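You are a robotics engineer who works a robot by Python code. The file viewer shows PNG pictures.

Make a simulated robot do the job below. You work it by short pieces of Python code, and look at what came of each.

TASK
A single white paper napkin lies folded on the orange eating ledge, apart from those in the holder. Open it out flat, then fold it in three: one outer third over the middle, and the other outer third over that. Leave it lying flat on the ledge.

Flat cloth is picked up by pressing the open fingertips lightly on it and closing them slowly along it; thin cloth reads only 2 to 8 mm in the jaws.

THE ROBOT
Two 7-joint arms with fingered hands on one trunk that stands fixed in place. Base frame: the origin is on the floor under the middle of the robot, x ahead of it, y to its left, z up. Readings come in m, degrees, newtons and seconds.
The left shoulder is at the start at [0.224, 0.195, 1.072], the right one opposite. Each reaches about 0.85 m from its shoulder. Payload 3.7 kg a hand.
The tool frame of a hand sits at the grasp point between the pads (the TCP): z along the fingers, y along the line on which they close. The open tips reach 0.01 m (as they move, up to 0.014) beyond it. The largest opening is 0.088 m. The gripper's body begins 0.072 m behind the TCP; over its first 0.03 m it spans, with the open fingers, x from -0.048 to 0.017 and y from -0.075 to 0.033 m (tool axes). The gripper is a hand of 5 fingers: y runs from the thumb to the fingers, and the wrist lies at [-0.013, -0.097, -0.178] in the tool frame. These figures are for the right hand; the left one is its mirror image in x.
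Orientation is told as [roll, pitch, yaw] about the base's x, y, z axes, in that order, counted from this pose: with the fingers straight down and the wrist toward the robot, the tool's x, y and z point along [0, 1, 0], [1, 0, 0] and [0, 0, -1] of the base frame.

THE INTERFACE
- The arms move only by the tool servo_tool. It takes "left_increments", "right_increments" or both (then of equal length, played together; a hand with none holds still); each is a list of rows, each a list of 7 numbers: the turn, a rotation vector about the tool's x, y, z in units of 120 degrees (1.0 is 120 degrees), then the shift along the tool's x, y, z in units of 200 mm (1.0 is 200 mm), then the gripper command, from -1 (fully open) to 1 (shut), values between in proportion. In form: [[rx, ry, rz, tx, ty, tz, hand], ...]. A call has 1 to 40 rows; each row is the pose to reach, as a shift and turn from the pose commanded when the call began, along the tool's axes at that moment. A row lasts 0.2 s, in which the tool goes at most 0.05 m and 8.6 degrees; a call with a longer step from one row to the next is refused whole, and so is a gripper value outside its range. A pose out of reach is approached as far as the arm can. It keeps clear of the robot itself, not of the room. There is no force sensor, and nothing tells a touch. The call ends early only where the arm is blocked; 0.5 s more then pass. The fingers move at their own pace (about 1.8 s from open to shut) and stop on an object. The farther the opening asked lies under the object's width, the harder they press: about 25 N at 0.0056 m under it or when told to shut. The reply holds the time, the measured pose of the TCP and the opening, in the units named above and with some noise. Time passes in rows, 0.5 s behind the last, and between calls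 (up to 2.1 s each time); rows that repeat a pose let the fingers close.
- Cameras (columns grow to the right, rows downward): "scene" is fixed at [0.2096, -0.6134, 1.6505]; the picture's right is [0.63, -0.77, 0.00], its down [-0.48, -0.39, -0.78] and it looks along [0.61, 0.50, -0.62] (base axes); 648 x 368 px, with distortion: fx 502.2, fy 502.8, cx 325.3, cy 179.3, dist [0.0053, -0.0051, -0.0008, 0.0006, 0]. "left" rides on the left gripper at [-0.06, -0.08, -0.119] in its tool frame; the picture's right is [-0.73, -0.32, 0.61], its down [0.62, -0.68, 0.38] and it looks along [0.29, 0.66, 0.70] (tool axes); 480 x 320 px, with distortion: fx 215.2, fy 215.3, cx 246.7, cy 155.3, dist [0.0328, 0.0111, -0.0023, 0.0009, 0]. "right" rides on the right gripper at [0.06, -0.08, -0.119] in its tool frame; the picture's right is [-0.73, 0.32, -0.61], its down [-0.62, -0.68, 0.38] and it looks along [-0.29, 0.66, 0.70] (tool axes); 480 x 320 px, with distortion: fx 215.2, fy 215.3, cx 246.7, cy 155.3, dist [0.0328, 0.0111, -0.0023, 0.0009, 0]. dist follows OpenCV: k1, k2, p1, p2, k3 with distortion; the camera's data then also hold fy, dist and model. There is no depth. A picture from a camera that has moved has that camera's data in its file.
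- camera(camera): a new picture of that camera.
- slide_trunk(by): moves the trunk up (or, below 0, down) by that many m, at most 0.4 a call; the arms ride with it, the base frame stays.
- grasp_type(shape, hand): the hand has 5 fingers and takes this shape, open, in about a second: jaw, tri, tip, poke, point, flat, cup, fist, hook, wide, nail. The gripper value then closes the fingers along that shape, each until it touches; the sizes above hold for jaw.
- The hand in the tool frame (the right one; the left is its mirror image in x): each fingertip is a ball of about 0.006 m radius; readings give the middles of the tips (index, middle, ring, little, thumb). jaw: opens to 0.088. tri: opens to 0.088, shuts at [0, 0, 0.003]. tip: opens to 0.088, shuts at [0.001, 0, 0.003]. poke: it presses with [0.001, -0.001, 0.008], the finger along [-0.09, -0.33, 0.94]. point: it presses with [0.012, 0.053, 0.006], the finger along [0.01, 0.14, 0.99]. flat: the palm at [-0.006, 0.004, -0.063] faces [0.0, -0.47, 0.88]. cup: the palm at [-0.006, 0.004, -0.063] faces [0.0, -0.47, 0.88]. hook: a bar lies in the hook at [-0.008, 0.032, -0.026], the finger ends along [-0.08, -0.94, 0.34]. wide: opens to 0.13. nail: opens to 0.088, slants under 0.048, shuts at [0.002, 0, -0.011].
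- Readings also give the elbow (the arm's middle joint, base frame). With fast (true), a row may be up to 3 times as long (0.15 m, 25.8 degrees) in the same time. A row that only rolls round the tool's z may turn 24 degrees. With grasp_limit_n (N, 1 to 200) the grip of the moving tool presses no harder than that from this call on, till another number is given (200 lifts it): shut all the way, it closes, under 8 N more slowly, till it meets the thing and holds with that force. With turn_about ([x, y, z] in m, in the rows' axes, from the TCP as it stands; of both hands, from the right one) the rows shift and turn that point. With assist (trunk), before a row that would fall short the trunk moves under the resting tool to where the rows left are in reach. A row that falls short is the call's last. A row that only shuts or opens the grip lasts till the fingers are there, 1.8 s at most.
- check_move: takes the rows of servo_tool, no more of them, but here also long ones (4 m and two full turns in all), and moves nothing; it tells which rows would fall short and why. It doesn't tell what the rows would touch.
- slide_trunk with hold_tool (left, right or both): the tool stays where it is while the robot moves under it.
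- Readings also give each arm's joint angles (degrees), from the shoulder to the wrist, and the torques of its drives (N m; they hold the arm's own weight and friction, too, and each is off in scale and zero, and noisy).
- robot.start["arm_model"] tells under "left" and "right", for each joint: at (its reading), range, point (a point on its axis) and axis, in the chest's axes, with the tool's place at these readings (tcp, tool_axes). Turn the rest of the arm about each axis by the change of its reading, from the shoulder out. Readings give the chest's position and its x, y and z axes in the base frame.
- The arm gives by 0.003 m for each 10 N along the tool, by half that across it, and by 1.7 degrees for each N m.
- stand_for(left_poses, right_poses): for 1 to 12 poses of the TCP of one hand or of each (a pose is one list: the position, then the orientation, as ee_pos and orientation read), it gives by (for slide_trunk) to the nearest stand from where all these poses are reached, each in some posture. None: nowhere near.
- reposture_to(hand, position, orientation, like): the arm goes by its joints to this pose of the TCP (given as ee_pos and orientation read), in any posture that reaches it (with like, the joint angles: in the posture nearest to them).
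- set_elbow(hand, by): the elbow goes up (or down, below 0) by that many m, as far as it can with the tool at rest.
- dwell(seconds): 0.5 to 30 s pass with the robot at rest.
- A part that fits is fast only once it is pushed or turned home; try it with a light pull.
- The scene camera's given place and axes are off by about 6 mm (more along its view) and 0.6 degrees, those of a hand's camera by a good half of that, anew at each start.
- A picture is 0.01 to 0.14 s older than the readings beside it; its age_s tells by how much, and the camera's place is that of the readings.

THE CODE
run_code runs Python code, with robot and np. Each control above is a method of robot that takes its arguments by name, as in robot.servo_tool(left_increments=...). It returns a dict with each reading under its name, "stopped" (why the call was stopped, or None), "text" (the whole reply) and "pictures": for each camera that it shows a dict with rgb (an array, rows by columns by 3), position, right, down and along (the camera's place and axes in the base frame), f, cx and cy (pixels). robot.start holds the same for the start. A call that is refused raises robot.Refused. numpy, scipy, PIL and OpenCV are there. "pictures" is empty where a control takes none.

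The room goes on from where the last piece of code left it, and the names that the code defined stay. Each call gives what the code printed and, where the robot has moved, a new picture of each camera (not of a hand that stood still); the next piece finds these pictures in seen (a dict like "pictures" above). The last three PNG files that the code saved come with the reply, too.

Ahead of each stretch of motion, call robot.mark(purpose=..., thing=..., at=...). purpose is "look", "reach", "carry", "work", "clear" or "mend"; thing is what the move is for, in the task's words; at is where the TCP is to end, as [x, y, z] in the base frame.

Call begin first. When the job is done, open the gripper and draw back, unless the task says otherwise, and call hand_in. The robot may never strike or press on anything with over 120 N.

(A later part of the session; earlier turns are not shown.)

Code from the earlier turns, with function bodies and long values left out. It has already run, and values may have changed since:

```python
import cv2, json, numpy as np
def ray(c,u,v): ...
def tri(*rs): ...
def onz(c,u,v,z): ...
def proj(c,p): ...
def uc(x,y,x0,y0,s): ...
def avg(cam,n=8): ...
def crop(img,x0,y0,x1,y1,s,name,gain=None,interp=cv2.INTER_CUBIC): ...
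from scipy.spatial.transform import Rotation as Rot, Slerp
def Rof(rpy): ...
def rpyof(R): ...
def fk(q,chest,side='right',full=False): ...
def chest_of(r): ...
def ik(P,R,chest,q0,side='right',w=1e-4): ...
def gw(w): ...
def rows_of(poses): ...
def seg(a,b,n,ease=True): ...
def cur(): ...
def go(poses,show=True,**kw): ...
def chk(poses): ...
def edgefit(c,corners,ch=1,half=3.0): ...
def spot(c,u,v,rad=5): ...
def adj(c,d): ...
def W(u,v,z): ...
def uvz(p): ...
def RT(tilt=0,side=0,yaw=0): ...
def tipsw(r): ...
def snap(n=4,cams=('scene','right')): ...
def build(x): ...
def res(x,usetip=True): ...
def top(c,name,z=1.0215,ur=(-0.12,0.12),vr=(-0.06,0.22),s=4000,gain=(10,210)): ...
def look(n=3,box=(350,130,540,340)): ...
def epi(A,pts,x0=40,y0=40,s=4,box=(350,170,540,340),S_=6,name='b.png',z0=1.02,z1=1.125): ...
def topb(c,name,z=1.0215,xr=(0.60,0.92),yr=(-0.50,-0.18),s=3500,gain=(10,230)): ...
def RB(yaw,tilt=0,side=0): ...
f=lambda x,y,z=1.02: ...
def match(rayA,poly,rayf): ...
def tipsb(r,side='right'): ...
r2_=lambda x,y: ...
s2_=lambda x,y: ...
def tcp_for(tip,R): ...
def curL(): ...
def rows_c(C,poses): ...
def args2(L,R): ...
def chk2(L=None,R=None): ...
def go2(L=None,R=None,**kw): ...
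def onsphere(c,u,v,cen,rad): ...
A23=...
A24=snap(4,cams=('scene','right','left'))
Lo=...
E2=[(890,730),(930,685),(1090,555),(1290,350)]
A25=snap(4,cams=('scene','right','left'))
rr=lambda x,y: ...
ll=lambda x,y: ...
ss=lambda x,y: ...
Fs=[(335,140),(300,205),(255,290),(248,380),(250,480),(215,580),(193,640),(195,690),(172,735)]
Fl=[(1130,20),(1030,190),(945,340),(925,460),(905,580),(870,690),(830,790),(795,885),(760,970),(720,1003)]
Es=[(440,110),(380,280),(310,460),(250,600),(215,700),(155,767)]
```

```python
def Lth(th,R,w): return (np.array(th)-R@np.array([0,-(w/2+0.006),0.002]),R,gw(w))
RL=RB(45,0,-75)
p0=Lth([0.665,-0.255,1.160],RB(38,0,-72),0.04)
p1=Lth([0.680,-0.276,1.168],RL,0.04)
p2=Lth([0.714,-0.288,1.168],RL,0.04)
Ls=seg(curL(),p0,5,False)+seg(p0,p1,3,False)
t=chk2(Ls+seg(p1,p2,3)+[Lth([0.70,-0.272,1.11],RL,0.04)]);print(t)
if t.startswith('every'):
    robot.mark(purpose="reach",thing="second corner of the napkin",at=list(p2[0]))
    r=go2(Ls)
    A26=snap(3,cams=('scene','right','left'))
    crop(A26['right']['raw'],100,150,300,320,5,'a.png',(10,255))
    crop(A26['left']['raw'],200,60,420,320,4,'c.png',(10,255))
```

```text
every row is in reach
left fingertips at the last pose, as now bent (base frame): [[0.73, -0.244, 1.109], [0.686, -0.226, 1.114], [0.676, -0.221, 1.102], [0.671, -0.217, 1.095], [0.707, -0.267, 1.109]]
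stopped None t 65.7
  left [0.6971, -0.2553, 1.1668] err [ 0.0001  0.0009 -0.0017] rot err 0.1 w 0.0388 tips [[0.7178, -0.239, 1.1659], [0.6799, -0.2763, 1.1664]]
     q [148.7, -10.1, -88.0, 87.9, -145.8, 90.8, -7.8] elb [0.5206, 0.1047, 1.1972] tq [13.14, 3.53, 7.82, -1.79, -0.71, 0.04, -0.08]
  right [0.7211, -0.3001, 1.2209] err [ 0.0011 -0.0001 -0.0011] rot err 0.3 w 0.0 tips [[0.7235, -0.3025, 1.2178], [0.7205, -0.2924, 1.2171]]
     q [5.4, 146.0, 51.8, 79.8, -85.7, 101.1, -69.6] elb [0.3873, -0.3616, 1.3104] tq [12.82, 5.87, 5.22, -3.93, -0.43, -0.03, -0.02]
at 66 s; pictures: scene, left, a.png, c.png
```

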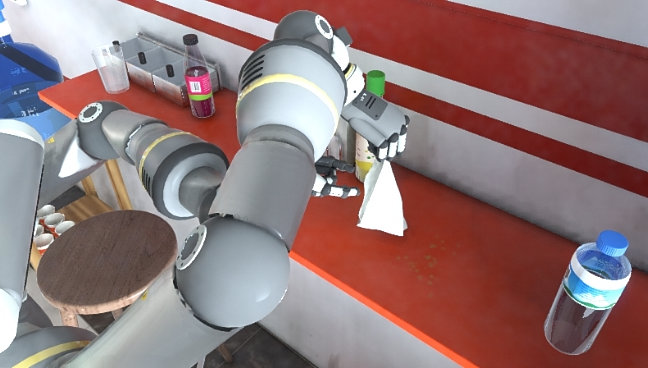

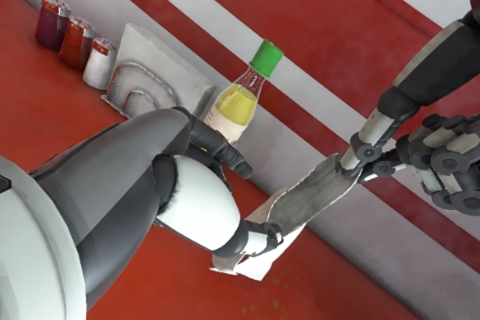

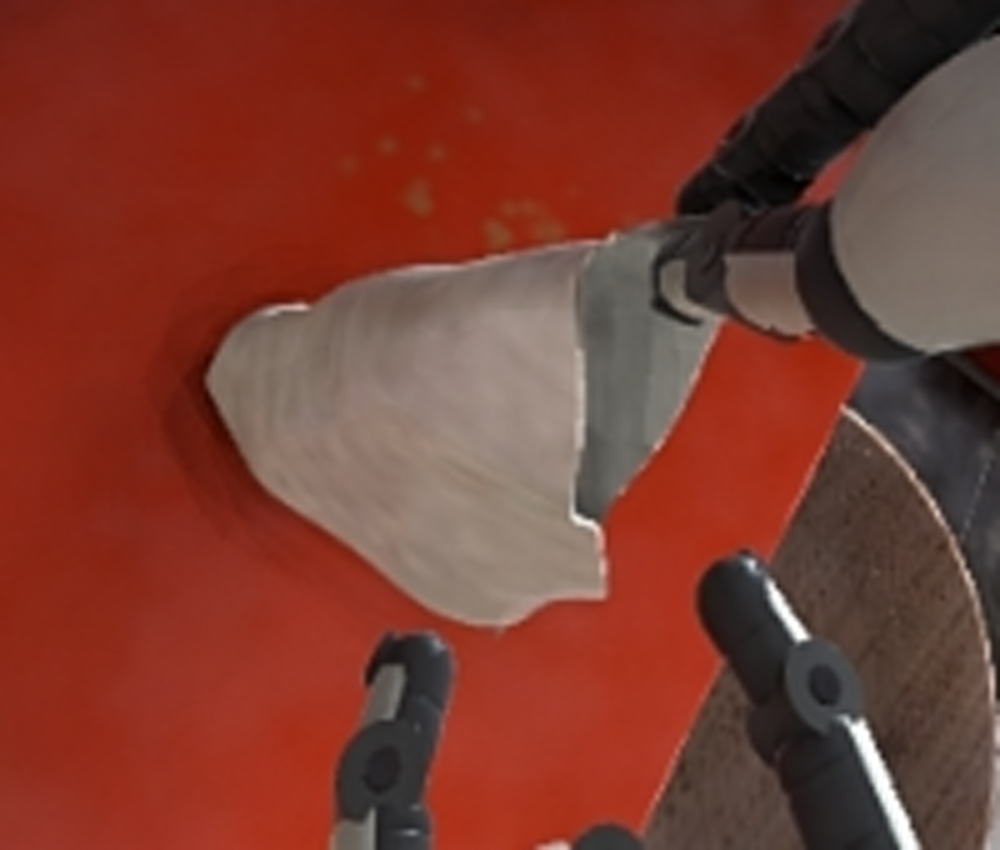

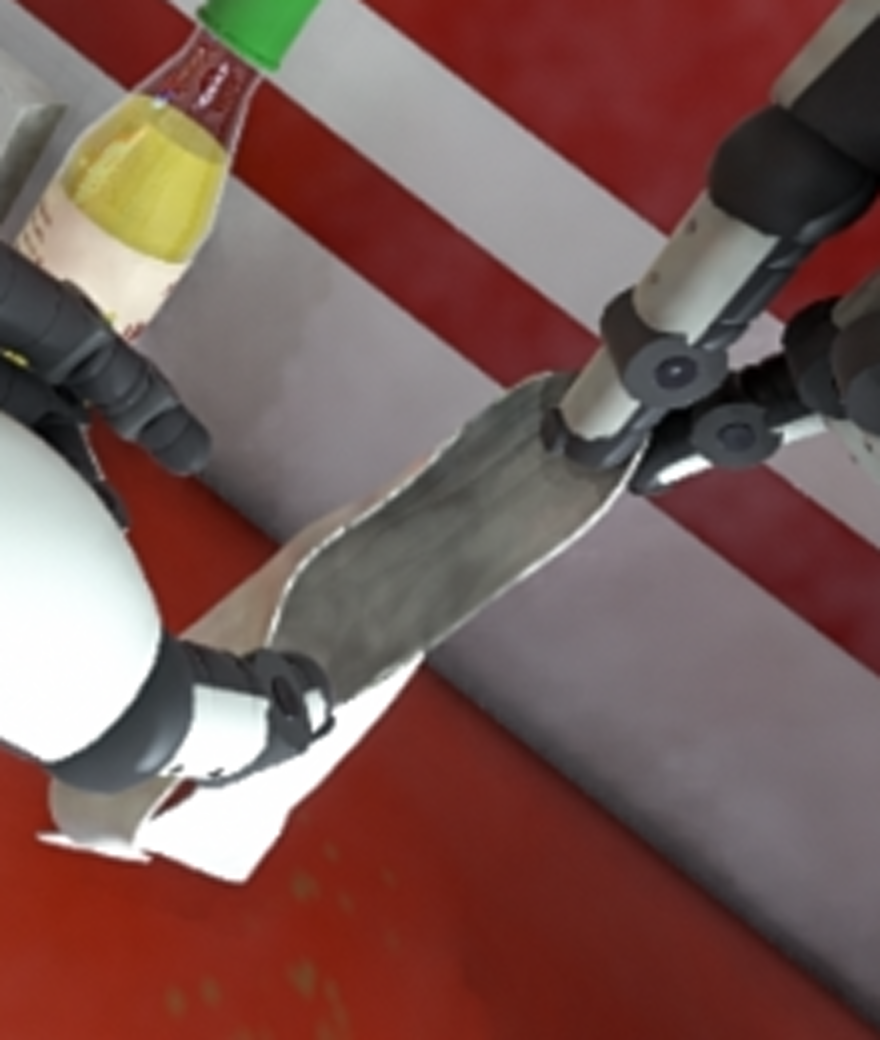

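```python
p2=Lth([0.714,-0.287,1.168],RL,0.04)
p3=Lth([0.710,-0.279,1.140],RL,0.04)
p4=Lth([0.706,-0.263,1.112],RL,0.04)
Ls=seg(curL(),p2,4,False)+seg(p2,p3,3,False)+seg(p3,p4,4,False)
r=go2(Ls)
A27=snap(3,cams=('scene','right','left'))
crop(A27['right']['raw'],100,150,300,320,5,'a.png',(10,255))
crop(A27['left']['raw'],200,100,380,300,5,'c.png',(10,255))
crop(A27['scene']['raw'],320,150,420,250,9,'b.png',(30,255))
```

```text
stopped None t 69.0
  left [0.7216, -0.2437, 1.112] err [-0.0014 -0.0005 -0.0005] rot err 0.2 w 0.0388 tips [[0.7423, -0.2274, 1.1111], [0.7044, -0.2647, 1.1116]]
     q [143.4, -7.9, -93.5, 89.6, -151.0, 87.8, -4.0] elb [0.5356, 0.1199, 1.1662] tq [13.96, 1.78, 7.79, -1.52, -0.8, 0.16, -0.01]
  right [0.7211, -0.3003, 1.2212] err [ 0.0011 -0.0003 -0.0008] rot err 0.3 w 0.0 tips [[0.7235, -0.3027, 1.2181], [0.7205, -0.2926, 1.2175]]
     q [5.4, 146.0, 51.8, 79.8, -85.7, 101.2, -69.6] elb [0.3873, -0.3616, 1.3104] tq [13.34, 5.56, 5.32, -4.01, -0.49, -0.02, -0.01]
at 69 s; pictures: scene, left, a.png, c.png, b.png
```

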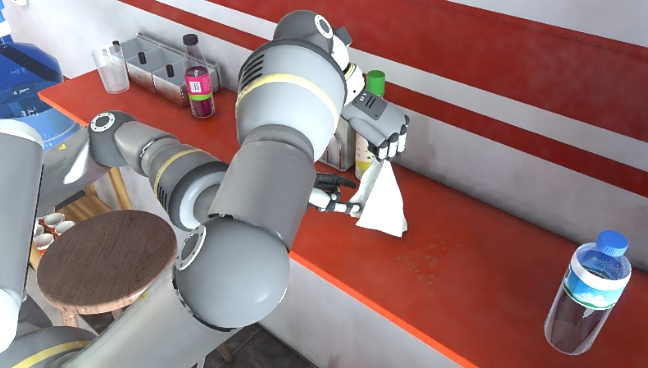

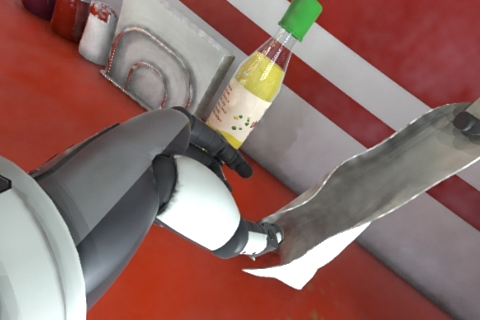

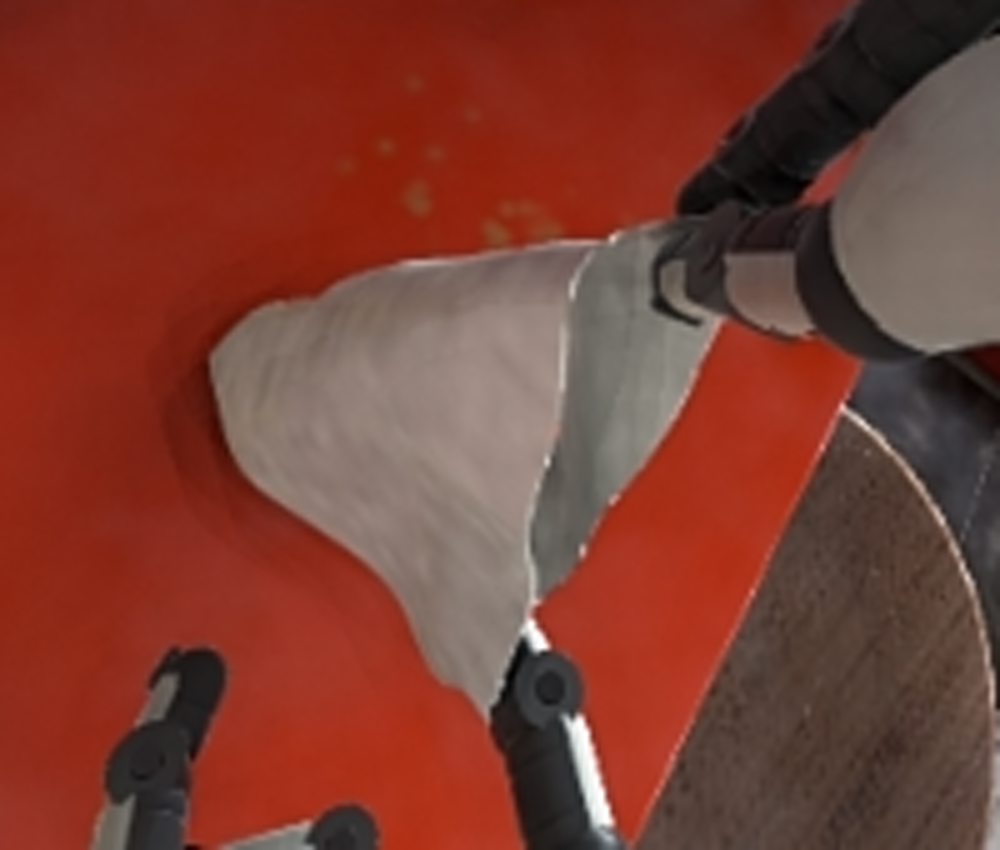

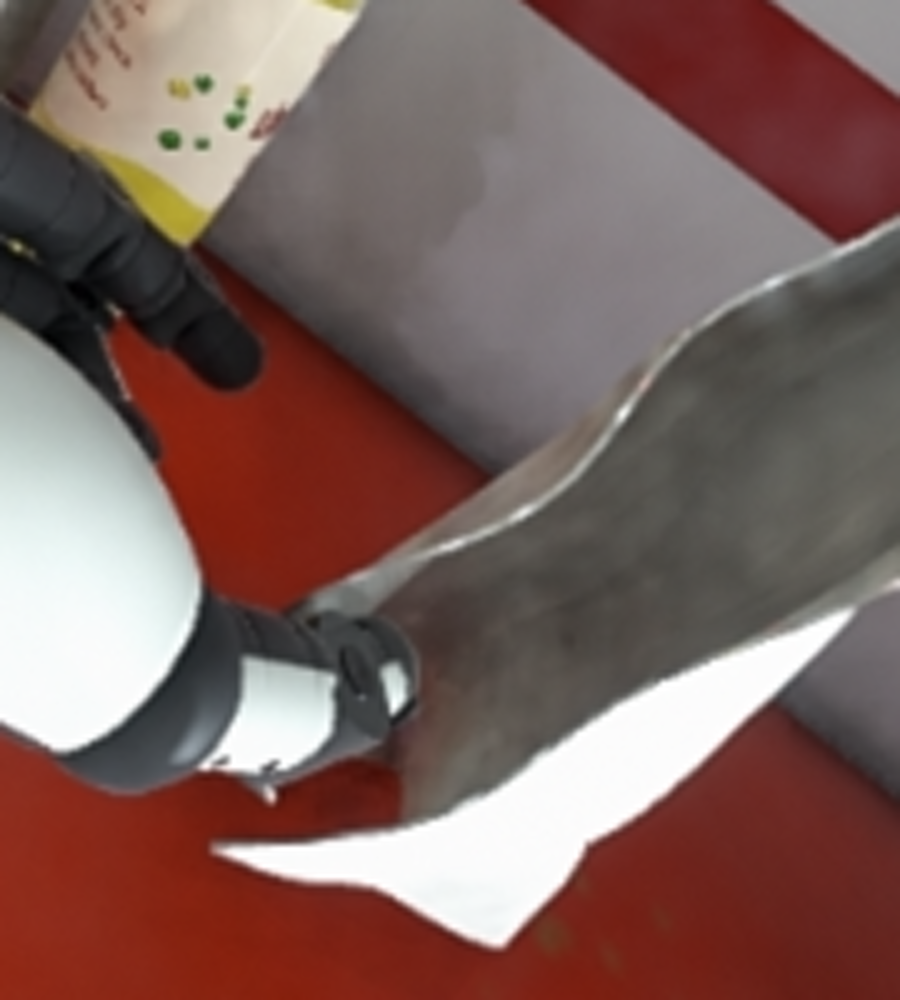

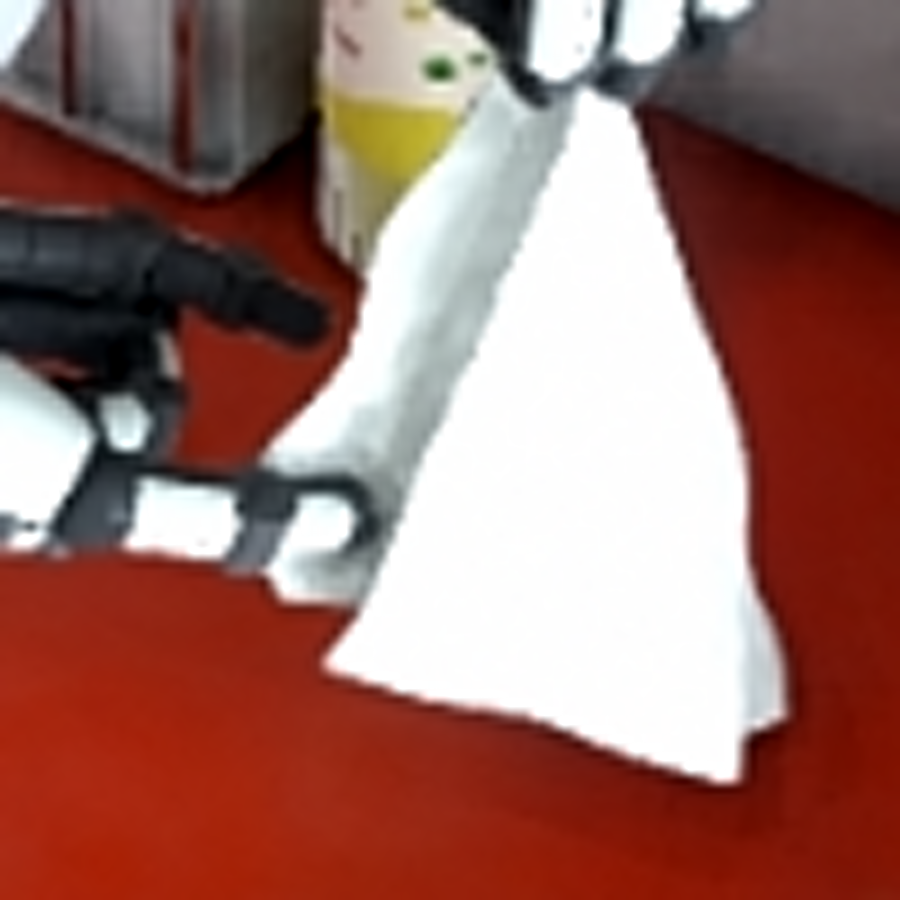

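```python
A28=snap(4,cams=('scene','right','left'))
print([(np.abs(A28[k]['raw']-A27[k]['raw']).max(2)>60).sum() for k in A24])
rr=lambda x,y: ray(A28['right'],*uc(x,y,100,150,5))
ll=lambda x,y: ray(A28['left'],*uc(x,y,200,100,5))
ss=lambda x,y: ray(A28['scene'],*uc(x,y,320,150,9))
Sp=[(350,350),(262,465),(250,540),(270,580),(282,600),(350,605)]
for p in [(490,718),(460,688),(435,675),(400,600)]: print('r',p,match(rr(*p),Sp,ss))
for p in [(270,797),(300,605),(440,550)]: print('l',p,match(ll(*p),Sp,ss))
crop(A28['scene']['raw'],335,190,375,230,22,'b.png',(60,255))
crop(A28['left']['raw'],235,205,295,275,14,'c.png',(10,255))
crop(A28['right']['raw'],165,250,235,310,14,'a.png',(10,255))
```

```text
[np.int64(111), np.int64(9), np.int64(1069)]
r (490, 718) (0.0, array([ 0.6939, -0.2533,  1.1077]), array([252. , 527.5]))
r (460, 688) (0.0, array([ 0.7036, -0.2519,  1.1206]), array([280.3333, 441.0417]))
r (435, 675) (0.0, array([ 0.7089, -0.251 ,  1.1211]), array([295.   , 421.875]))
r (400, 600) (0.001, array([ 0.722 , -0.2542,  1.131 ]), array([350., 350.]))
l (270, 797) (0.0, array([ 0.6845, -0.2649,  1.108 ]), array([271.5, 582.5]))
l (300, 605) (0.0001, array([ 0.6943, -0.2549,  1.1231]), array([262., 465.]))
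l (440, 550) (0.0002, array([ 0.6969, -0.2619,  1.1385]), array([306. , 407.5]))
at 70 s; pictures: b.png, c.png, a.png
```

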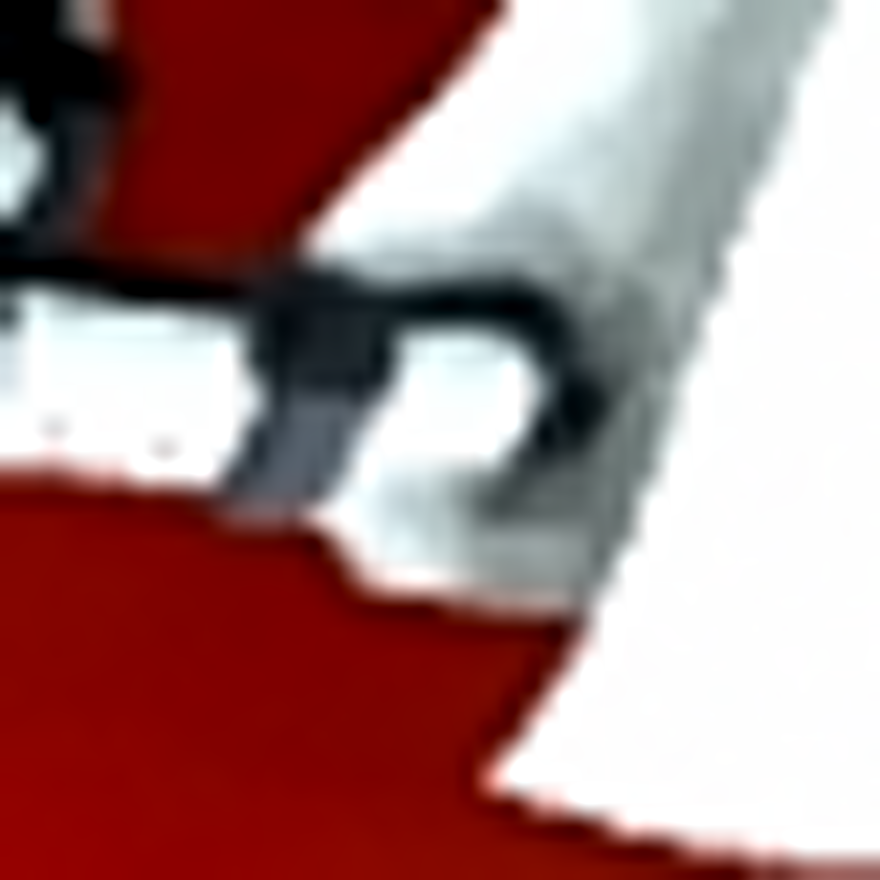

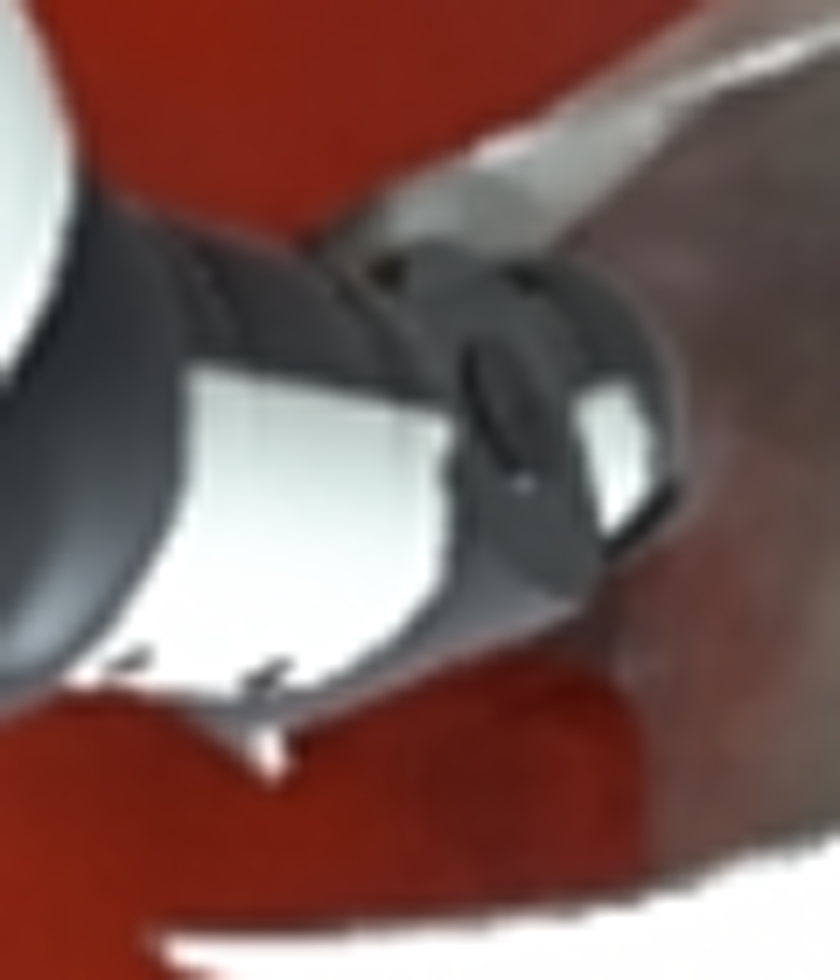

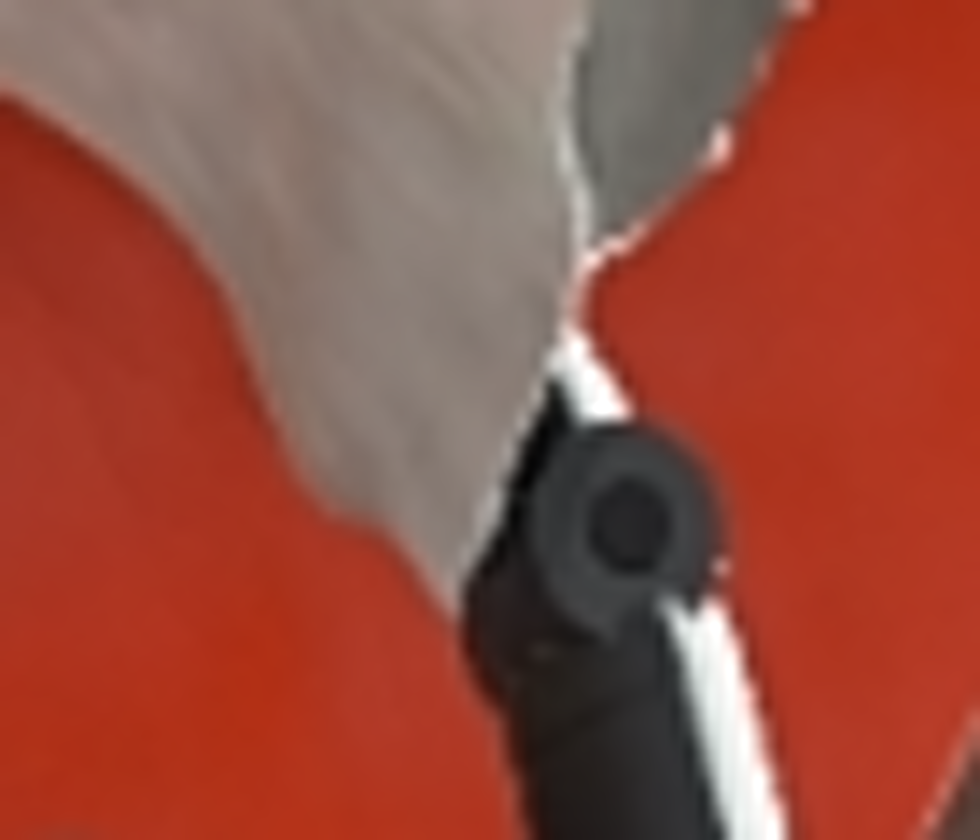

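```python
print('ear tip',tri(ray(A28['right'],*uc(722,568,165,250,14)),ray(A28['left'],*uc(275,780,235,205,14))))
a=Lth([0.7045,-0.261,1.106],RL,0.04);b=Lth([0.703,-0.258,1.102],RL,0.04)
Ls=[a,b]+[Lth(np.array([0.703,-0.258,1.102])+np.array([0.003,0.003,0])*k,RL,w) for k,w in ((1,0.032),(2,0.024),(2.5,0.016),(3,0.008))]
c=Lth([0.712,-0.249,1.102],RL,0.0);Ls+=[c,c]
r=go2(Ls,grasp_limit_n=10)
A29=snap(3,cams=('scene','right','left'))
crop(A29['right']['raw'],100,150,300,320,5,'a.png',(10,255))
crop(A29['left']['raw'],200,100,380,300,5,'c.png',(10,255))
crop(A29['scene']['raw'],320,150,420,250,9,'b.png',(30,255))
```

```text
ear tip (array([ 0.6805, -0.2641,  1.1118]), [0.0, 0.0])
stopped None t 72.5
  left [0.7154, -0.2445, 1.1014] err [ 0.0005 -0.0011 -0.0011] rot err 0.2 w 0.0001 tips [[0.722, -0.2437, 1.1012], [0.713, -0.2514, 1.101]]
     q [142.7, -8.0, -94.2, 91.4, -151.7, 89.3, -2.6] elb [0.535, 0.1209, 1.1638] tq [14.28, 2.82, 7.54, -1.56, -0.77, 0.02, -0.09]
  right [0.721, -0.3003, 1.2212] err [ 0.001  -0.0003 -0.0008] rot err 0.3 w 0.0 tips [[0.7234, -0.3027, 1.2181], [0.7204, -0.2926, 1.2174]]
     q [5.4, 146.0, 51.8, 79.8, -85.7, 101.2, -69.6] elb [0.3873, -0.3616, 1.3104] tq [13.17, 5.44, 5.17, -3.97, -0.47, -0.04, -0.01]
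at 73 s; pictures: scene, left, a.png, c.png, b.png
```

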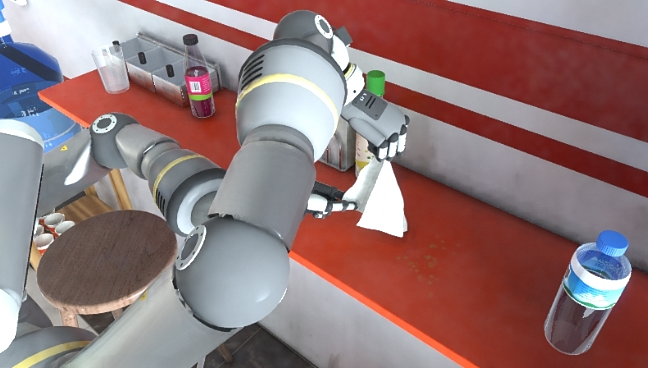

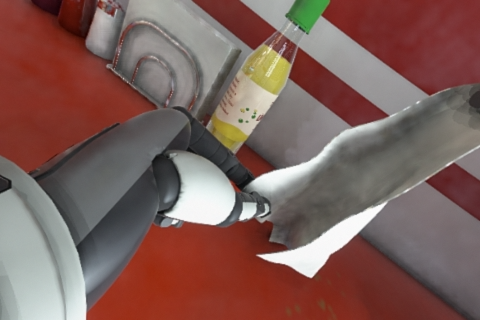

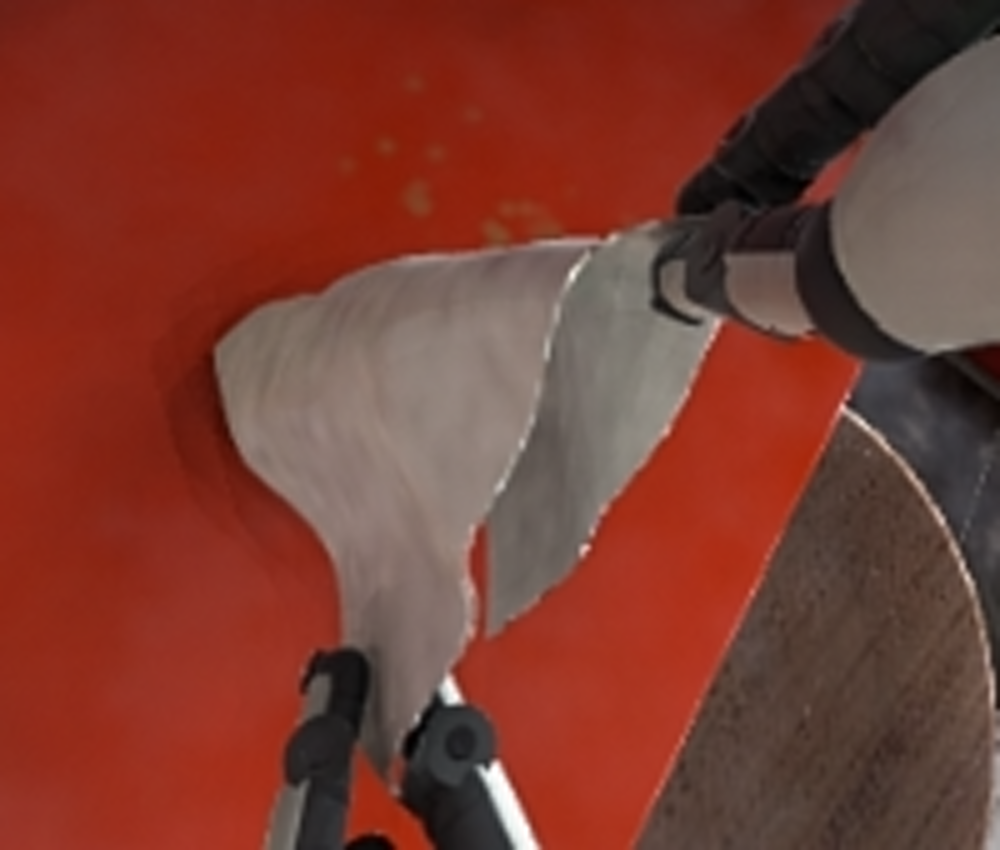

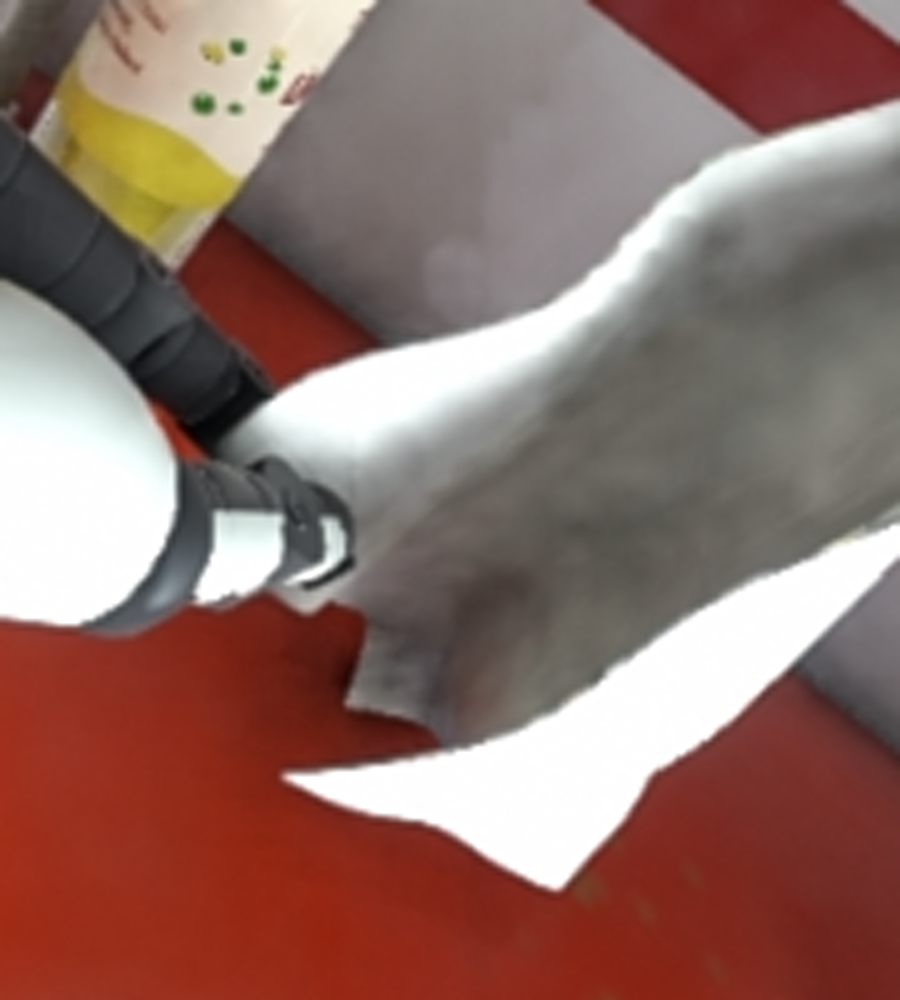

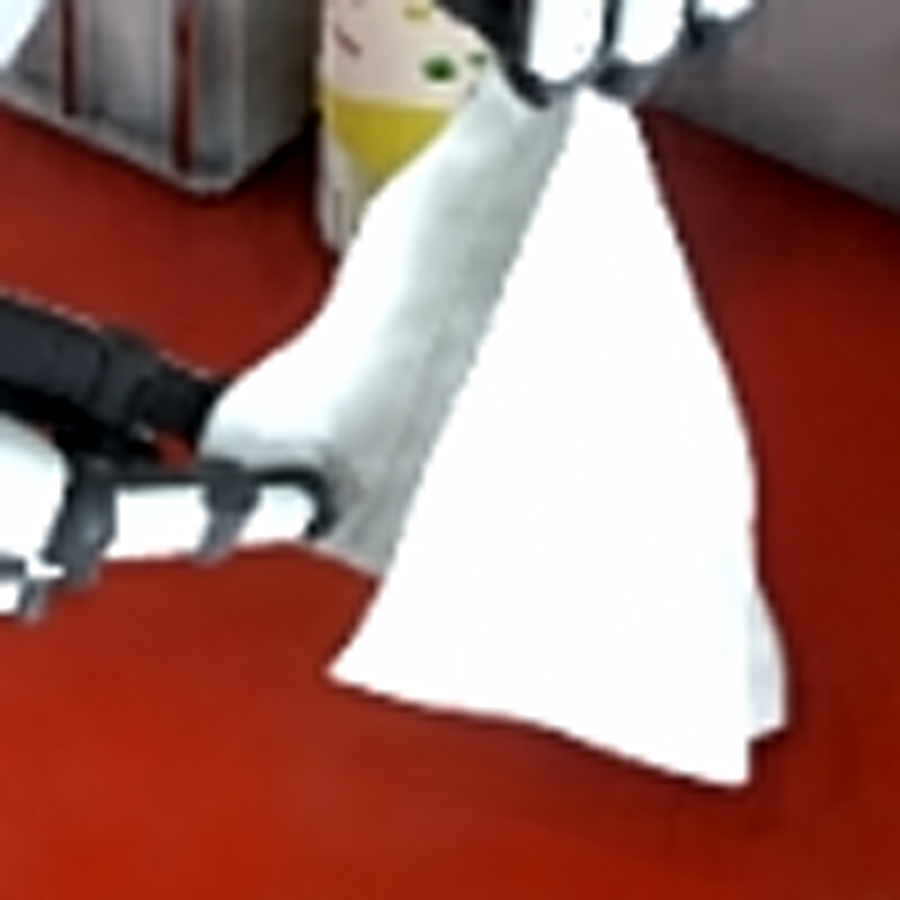

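```python
tipoff=np.array([0,0,0.003])
def pose_tip(tip,R,g=1.0): return (np.array(tip)-R@tipoff,R,g)
def tip_of(p): return p[0]+p[1]@tipoff
def two_path(tl,tr,Rl,Rr,n,fl=lambda s:s,fr=lambda s:s,fp=lambda s:s,gl=1.0,gr=1.0,L0=None,R0_=None):
    L0=L0 or curL();R0_=R0_ or cur()
    l0,r0=tip_of(L0),tip_of(R0_);tl=np.array(tl);tr=np.array(tr)
    d0,d1=l0-r0,tl-tr;sl=Slerp([0,1],Rot.from_matrix([L0[1],Rl]));sr=Slerp([0,1],Rot.from_matrix([R0_[1],Rr]))
    Ls,Rs=[],[]
    for i in range(1,n+1):
        s=i/n;e=fp(s);mid=(l0+r0)/2*(1-e)+(tl+tr)/2*e
        d=d0*(1-e)+d1*e;d=d/np.linalg.norm(d)*(np.linalg.norm(d0)*(1-e)+np.linalg.norm(d1)*e)
        Ls.append(pose_tip(mid+d/2,sl(fl(s)).as_matrix(),gl));Rs.append(pose_tip(mid-d/2,sr(fr(s)).as_matrix(),gr))
    return Ls,Rs
def clear(Ls,Rs):
    out=[]
    for l,r_ in zip(Ls,Rs):
        pl=[l[0]+l[1]@np.array(v) for v in ([-0.06,-0.08,-0.119],[0.013,-0.097,-0.178],[0,-0.03,-0.09])]
        pr=[r_[0]+r_[1]@np.array(v) for v in ([0.06,-0.08,-0.119],[-0.013,-0.097,-0.178],[0,-0.03,-0.09])]
        out.append(round(min(np.linalg.norm(a-b) for a in pl for b in pr),3))
    return out
print(np.linalg.norm(tip_of(curL())-tip_of(cur())))
sm=lambda s:0.5*s+0.5*(0.5-0.5*np.cos(np.pi*s))
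RLs,RRs=RB(-20,0,-20),RB(12,0,10)
Ls,Rs=two_path([0.67,-0.217,1.20],[0.67,-0.345,1.20],RLs,RRs,16,fp=sm,fr=lambda s:min(1,s*1.2))
print(clear(Ls,Rs));print(chk2(Ls,Rs))
L2,R2=two_path([0.60,-0.217,1.14],[0.60,-0.345,1.14],RLs,RRs,4,L0=Ls[-1],R0_=Rs[-1])
L3,R3=two_path([0.78,-0.217,1.029],[0.78,-0.345,1.029],RLs,RRs,8,L0=L2[-1],R0_=R2[-1])
print(chk2(Ls+L2+L3,Rs+R2+R3))
```

```text
0.12942337753601899
[np.float64(0.16), np.float64(0.157), np.float64(0.155), np.float64(0.154), np.float64(0.152), np.float64(0.14), np.float64(0.129), np.float64(0.121), np.float64(0.116), np.float64(0.114), np.float64(0.116), np.float64(0.12), np.float64(0.126), np.float64(0.127), np.float64(0.124), np.float64(0.121)]
every row is in reach
left fingertips at the last pose, as now bent (base frame): [[0.674, -0.22, 1.199], [0.676, -0.194, 1.246], [0.678, -0.179, 1.246], [0.682, -0.169, 1.247], [0.665, -0.215, 1.198]]
right fingertips at the last pose, as now bent (base frame): [[0.674, -0.344, 1.199], [0.671, -0.361, 1.245], [0.672, -0.376, 1.249], [0.674, -0.387, 1.252], [0.664, -0.347, 1.198]]
every row is in reach
left fingertips at the last pose, as now bent (base frame): [[0.784, -0.221, 1.028], [0.786, -0.194, 1.075], [0.788, -0.179, 1.075], [0.792, -0.169, 1.076], [0.775, -0.215, 1.027]]
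right fingertips at the last pose, as now bent (base frame): [[0.783, -0.344, 1.028], [0.781, -0.361, 1.074], [0.782, -0.376, 1.078], [0.783, -0.386, 1.081], [0.774, -0.347, 1.027]]
at 74 s; pictures: scene
```

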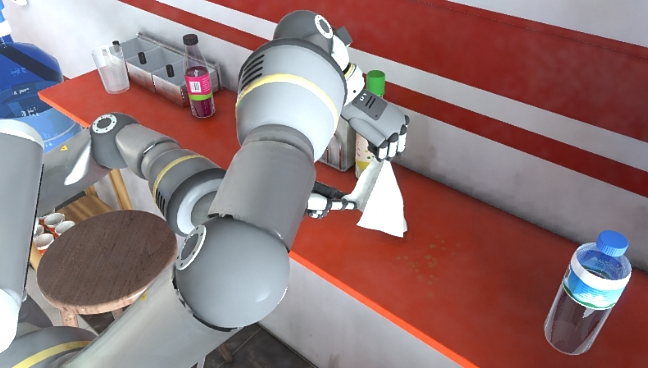

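```python
robot.mark(purpose="work",thing="spread the napkin between both hands",at=[0.67,-0.345,1.203])
r=go2(Ls,Rs)
A30=snap(3,cams=('scene','right','left'))
crop(A30['right']['raw'],0,60,340,320,4,'a.png',(10,255))
crop(A30['left']['raw'],160,60,480,320,4,'c.png',(10,255))
```

```text
stopped None t 78.1
  left [0.6691, -0.2172, 1.2021] err [-0.0013 -0.0012 -0.0007] rot err 0.1 w 0.0001 tips [[0.6732, -0.2211, 1.1987], [0.6664, -0.214, 1.1979]]
     q [157.4, -2.2, -79.1, 65.6, -84.9, 74.0, -118.6] elb [0.5059, 0.1519, 1.2468] tq [14.05, 3.39, 6.17, -1.79, -0.32, -0.55, -0.01]
  right [0.6703, -0.3463, 1.2012] err [ 0.0002 -0.0008 -0.0018] rot err 0.2 w 0.0 tips [[0.6727, -0.3441, 1.198], [0.6641, -0.3501, 1.1979]]
     q [2.5, 117.0, 67.1, 83.7, -65.7, 81.9, -166.6] elb [0.3334, -0.4754, 1.212] tq [10.07, 10.84, 6.31, -1.98, 0.08, -0.49, -0.01]
at 78 s; pictures: scene, right, left, a.png, c.png
```

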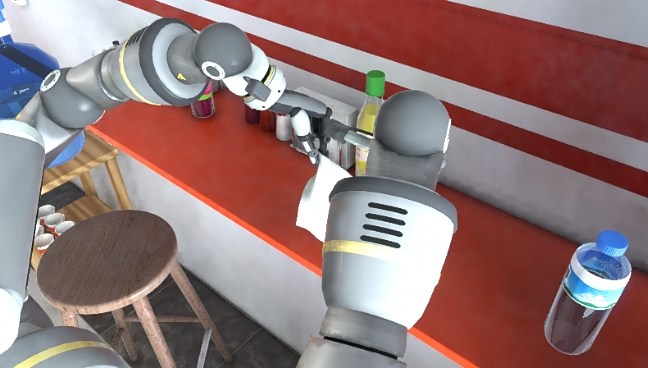

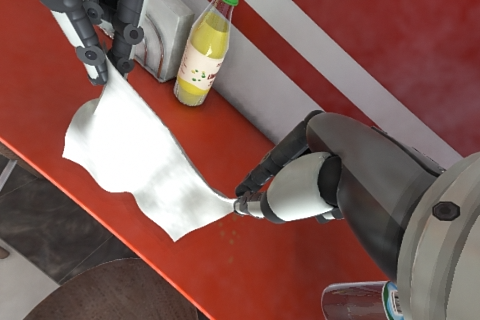

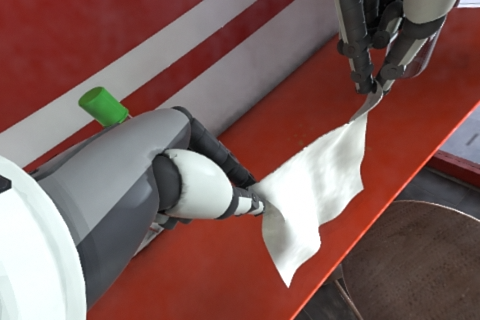

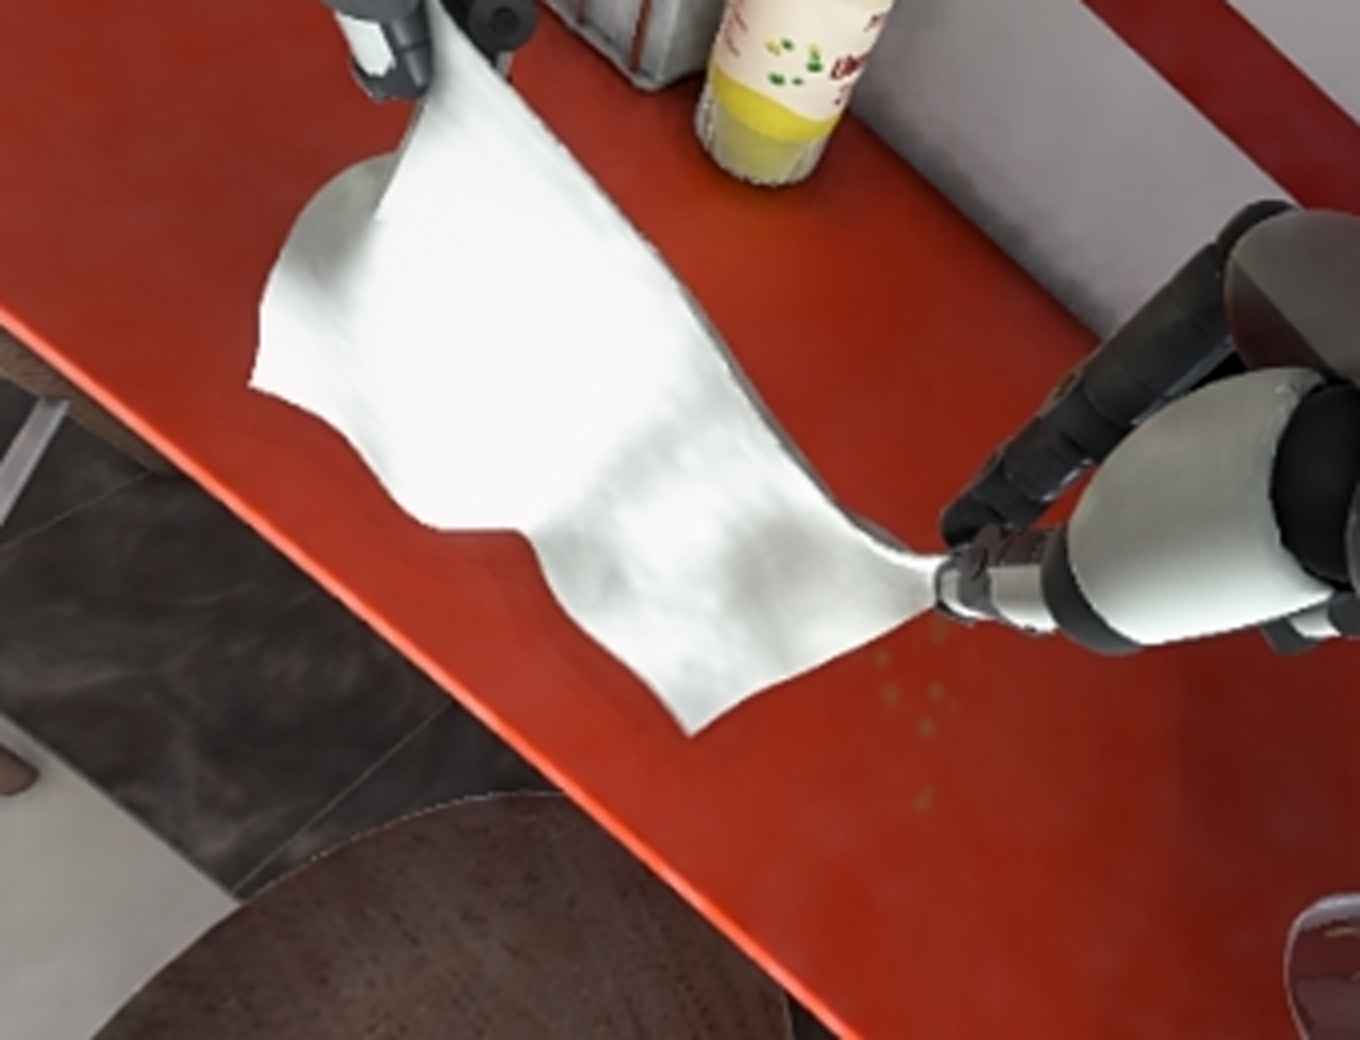

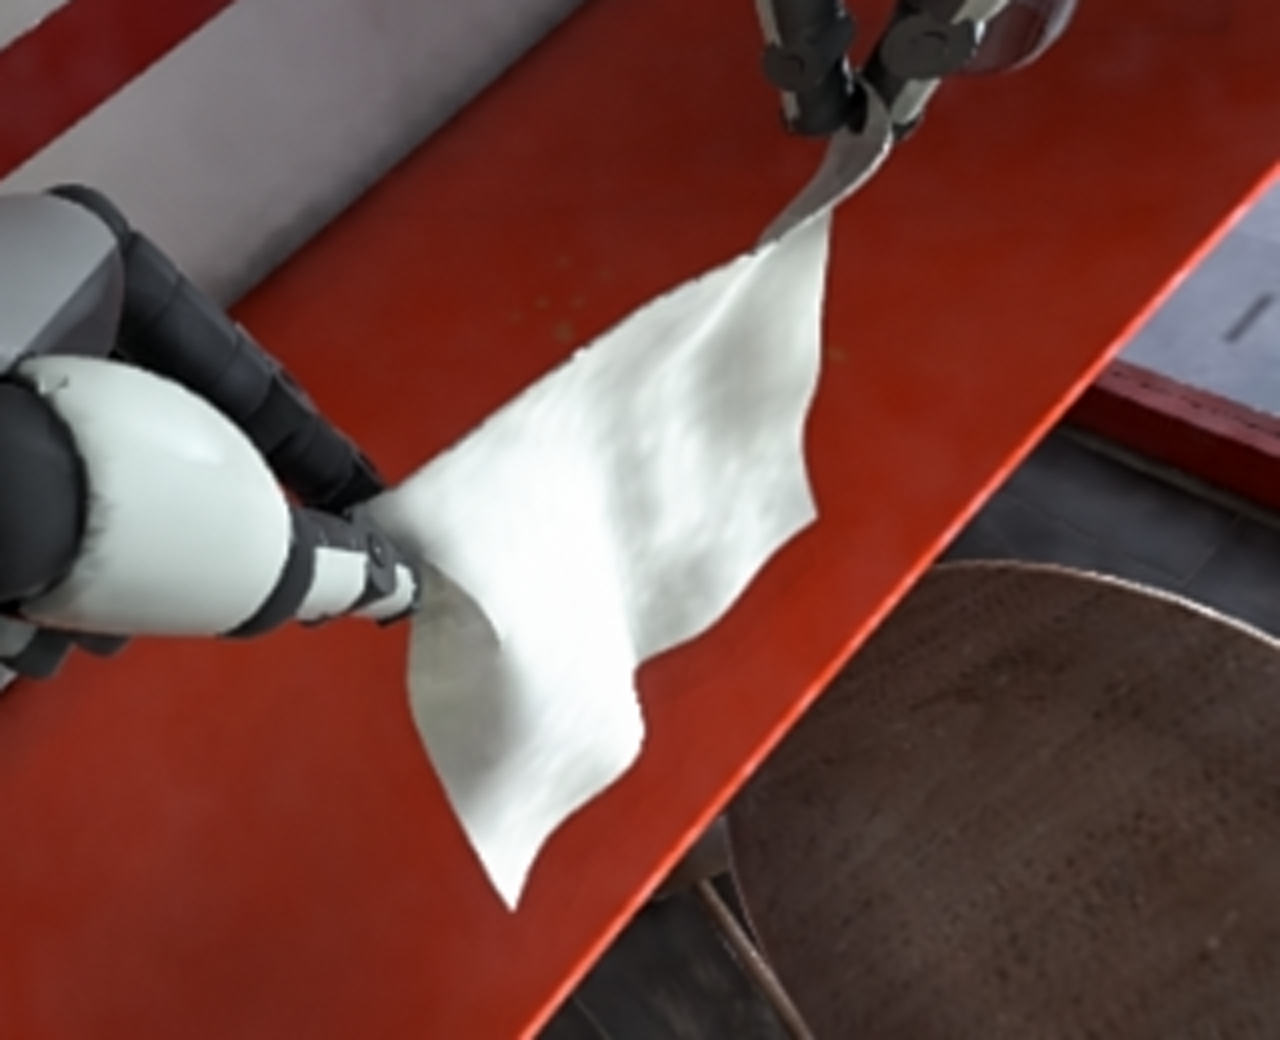

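```python
rr=lambda x,y: ray(A30['right'],*uc(x,y,0,60,4))
ll=lambda x,y: ray(A30['left'],*uc(x,y,160,60,4))
print('bl',tri(rr(250,383),ll(513,912)),'br',tri(rr(692,738),ll(817,518)),'mid',tri(rr(528,535),ll(637,665)))
Tl=[(390,488),(480,425),(580,352),(660,300),(755,252),(820,205),(880,165),(890,125),(870,90)]
pts=[]
for p in [(500,78),(570,155),(650,243),(715,345),(780,435),(850,515),(900,553)]:
    e,P,q=match(rr(*p),Tl,ll);pts.append(P);print(p,e,P,q.round(0))
tl=tipsb(r,'left').mean(0);tr=tipsb(r,'right').mean(0);print(tl,tr,np.linalg.norm(tl-tr))
crop(A30['left']['raw'],335,45,410,130,12,'c.png',(10,255))
crop(A30['right']['raw'],60,20,150,120,10,'a.png',(10,255))
```

```text
bl (array([ 0.6409, -0.188 ,  1.0753]), [0.0013, 0.0013]) br (array([ 0.6527, -0.3356,  1.0532]), [0.0004, 0.0004]) mid (array([ 0.6609, -0.2604,  1.0624]), [0.0007, 0.0007])
(500, 78) 0.0 [ 0.6736 -0.2264  1.2041] [390. 488.]
(570, 155) 0.0 [ 0.6816 -0.2361  1.1895] [420. 467.]
(650, 243) 0.0 [ 0.6925 -0.2508  1.1695] [458. 441.]
(715, 345) 0.0 [ 0.6621 -0.2876  1.2039] [672. 294.]
(780, 435) 0.0 [ 0.6629 -0.3055  1.1945] [731. 264.]
(850, 515) 0.0 [ 0.6729 -0.325   1.1729] [747. 256.]
(900, 553) 0.0 [ 0.6532 -0.3349  1.2086] [890. 127.]
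[ 0.6698 -0.2175  1.1983] [ 0.6684 -0.3471  1.1979] 0.12956944608607426
at 78 s; pictures: c.png, a.png
```

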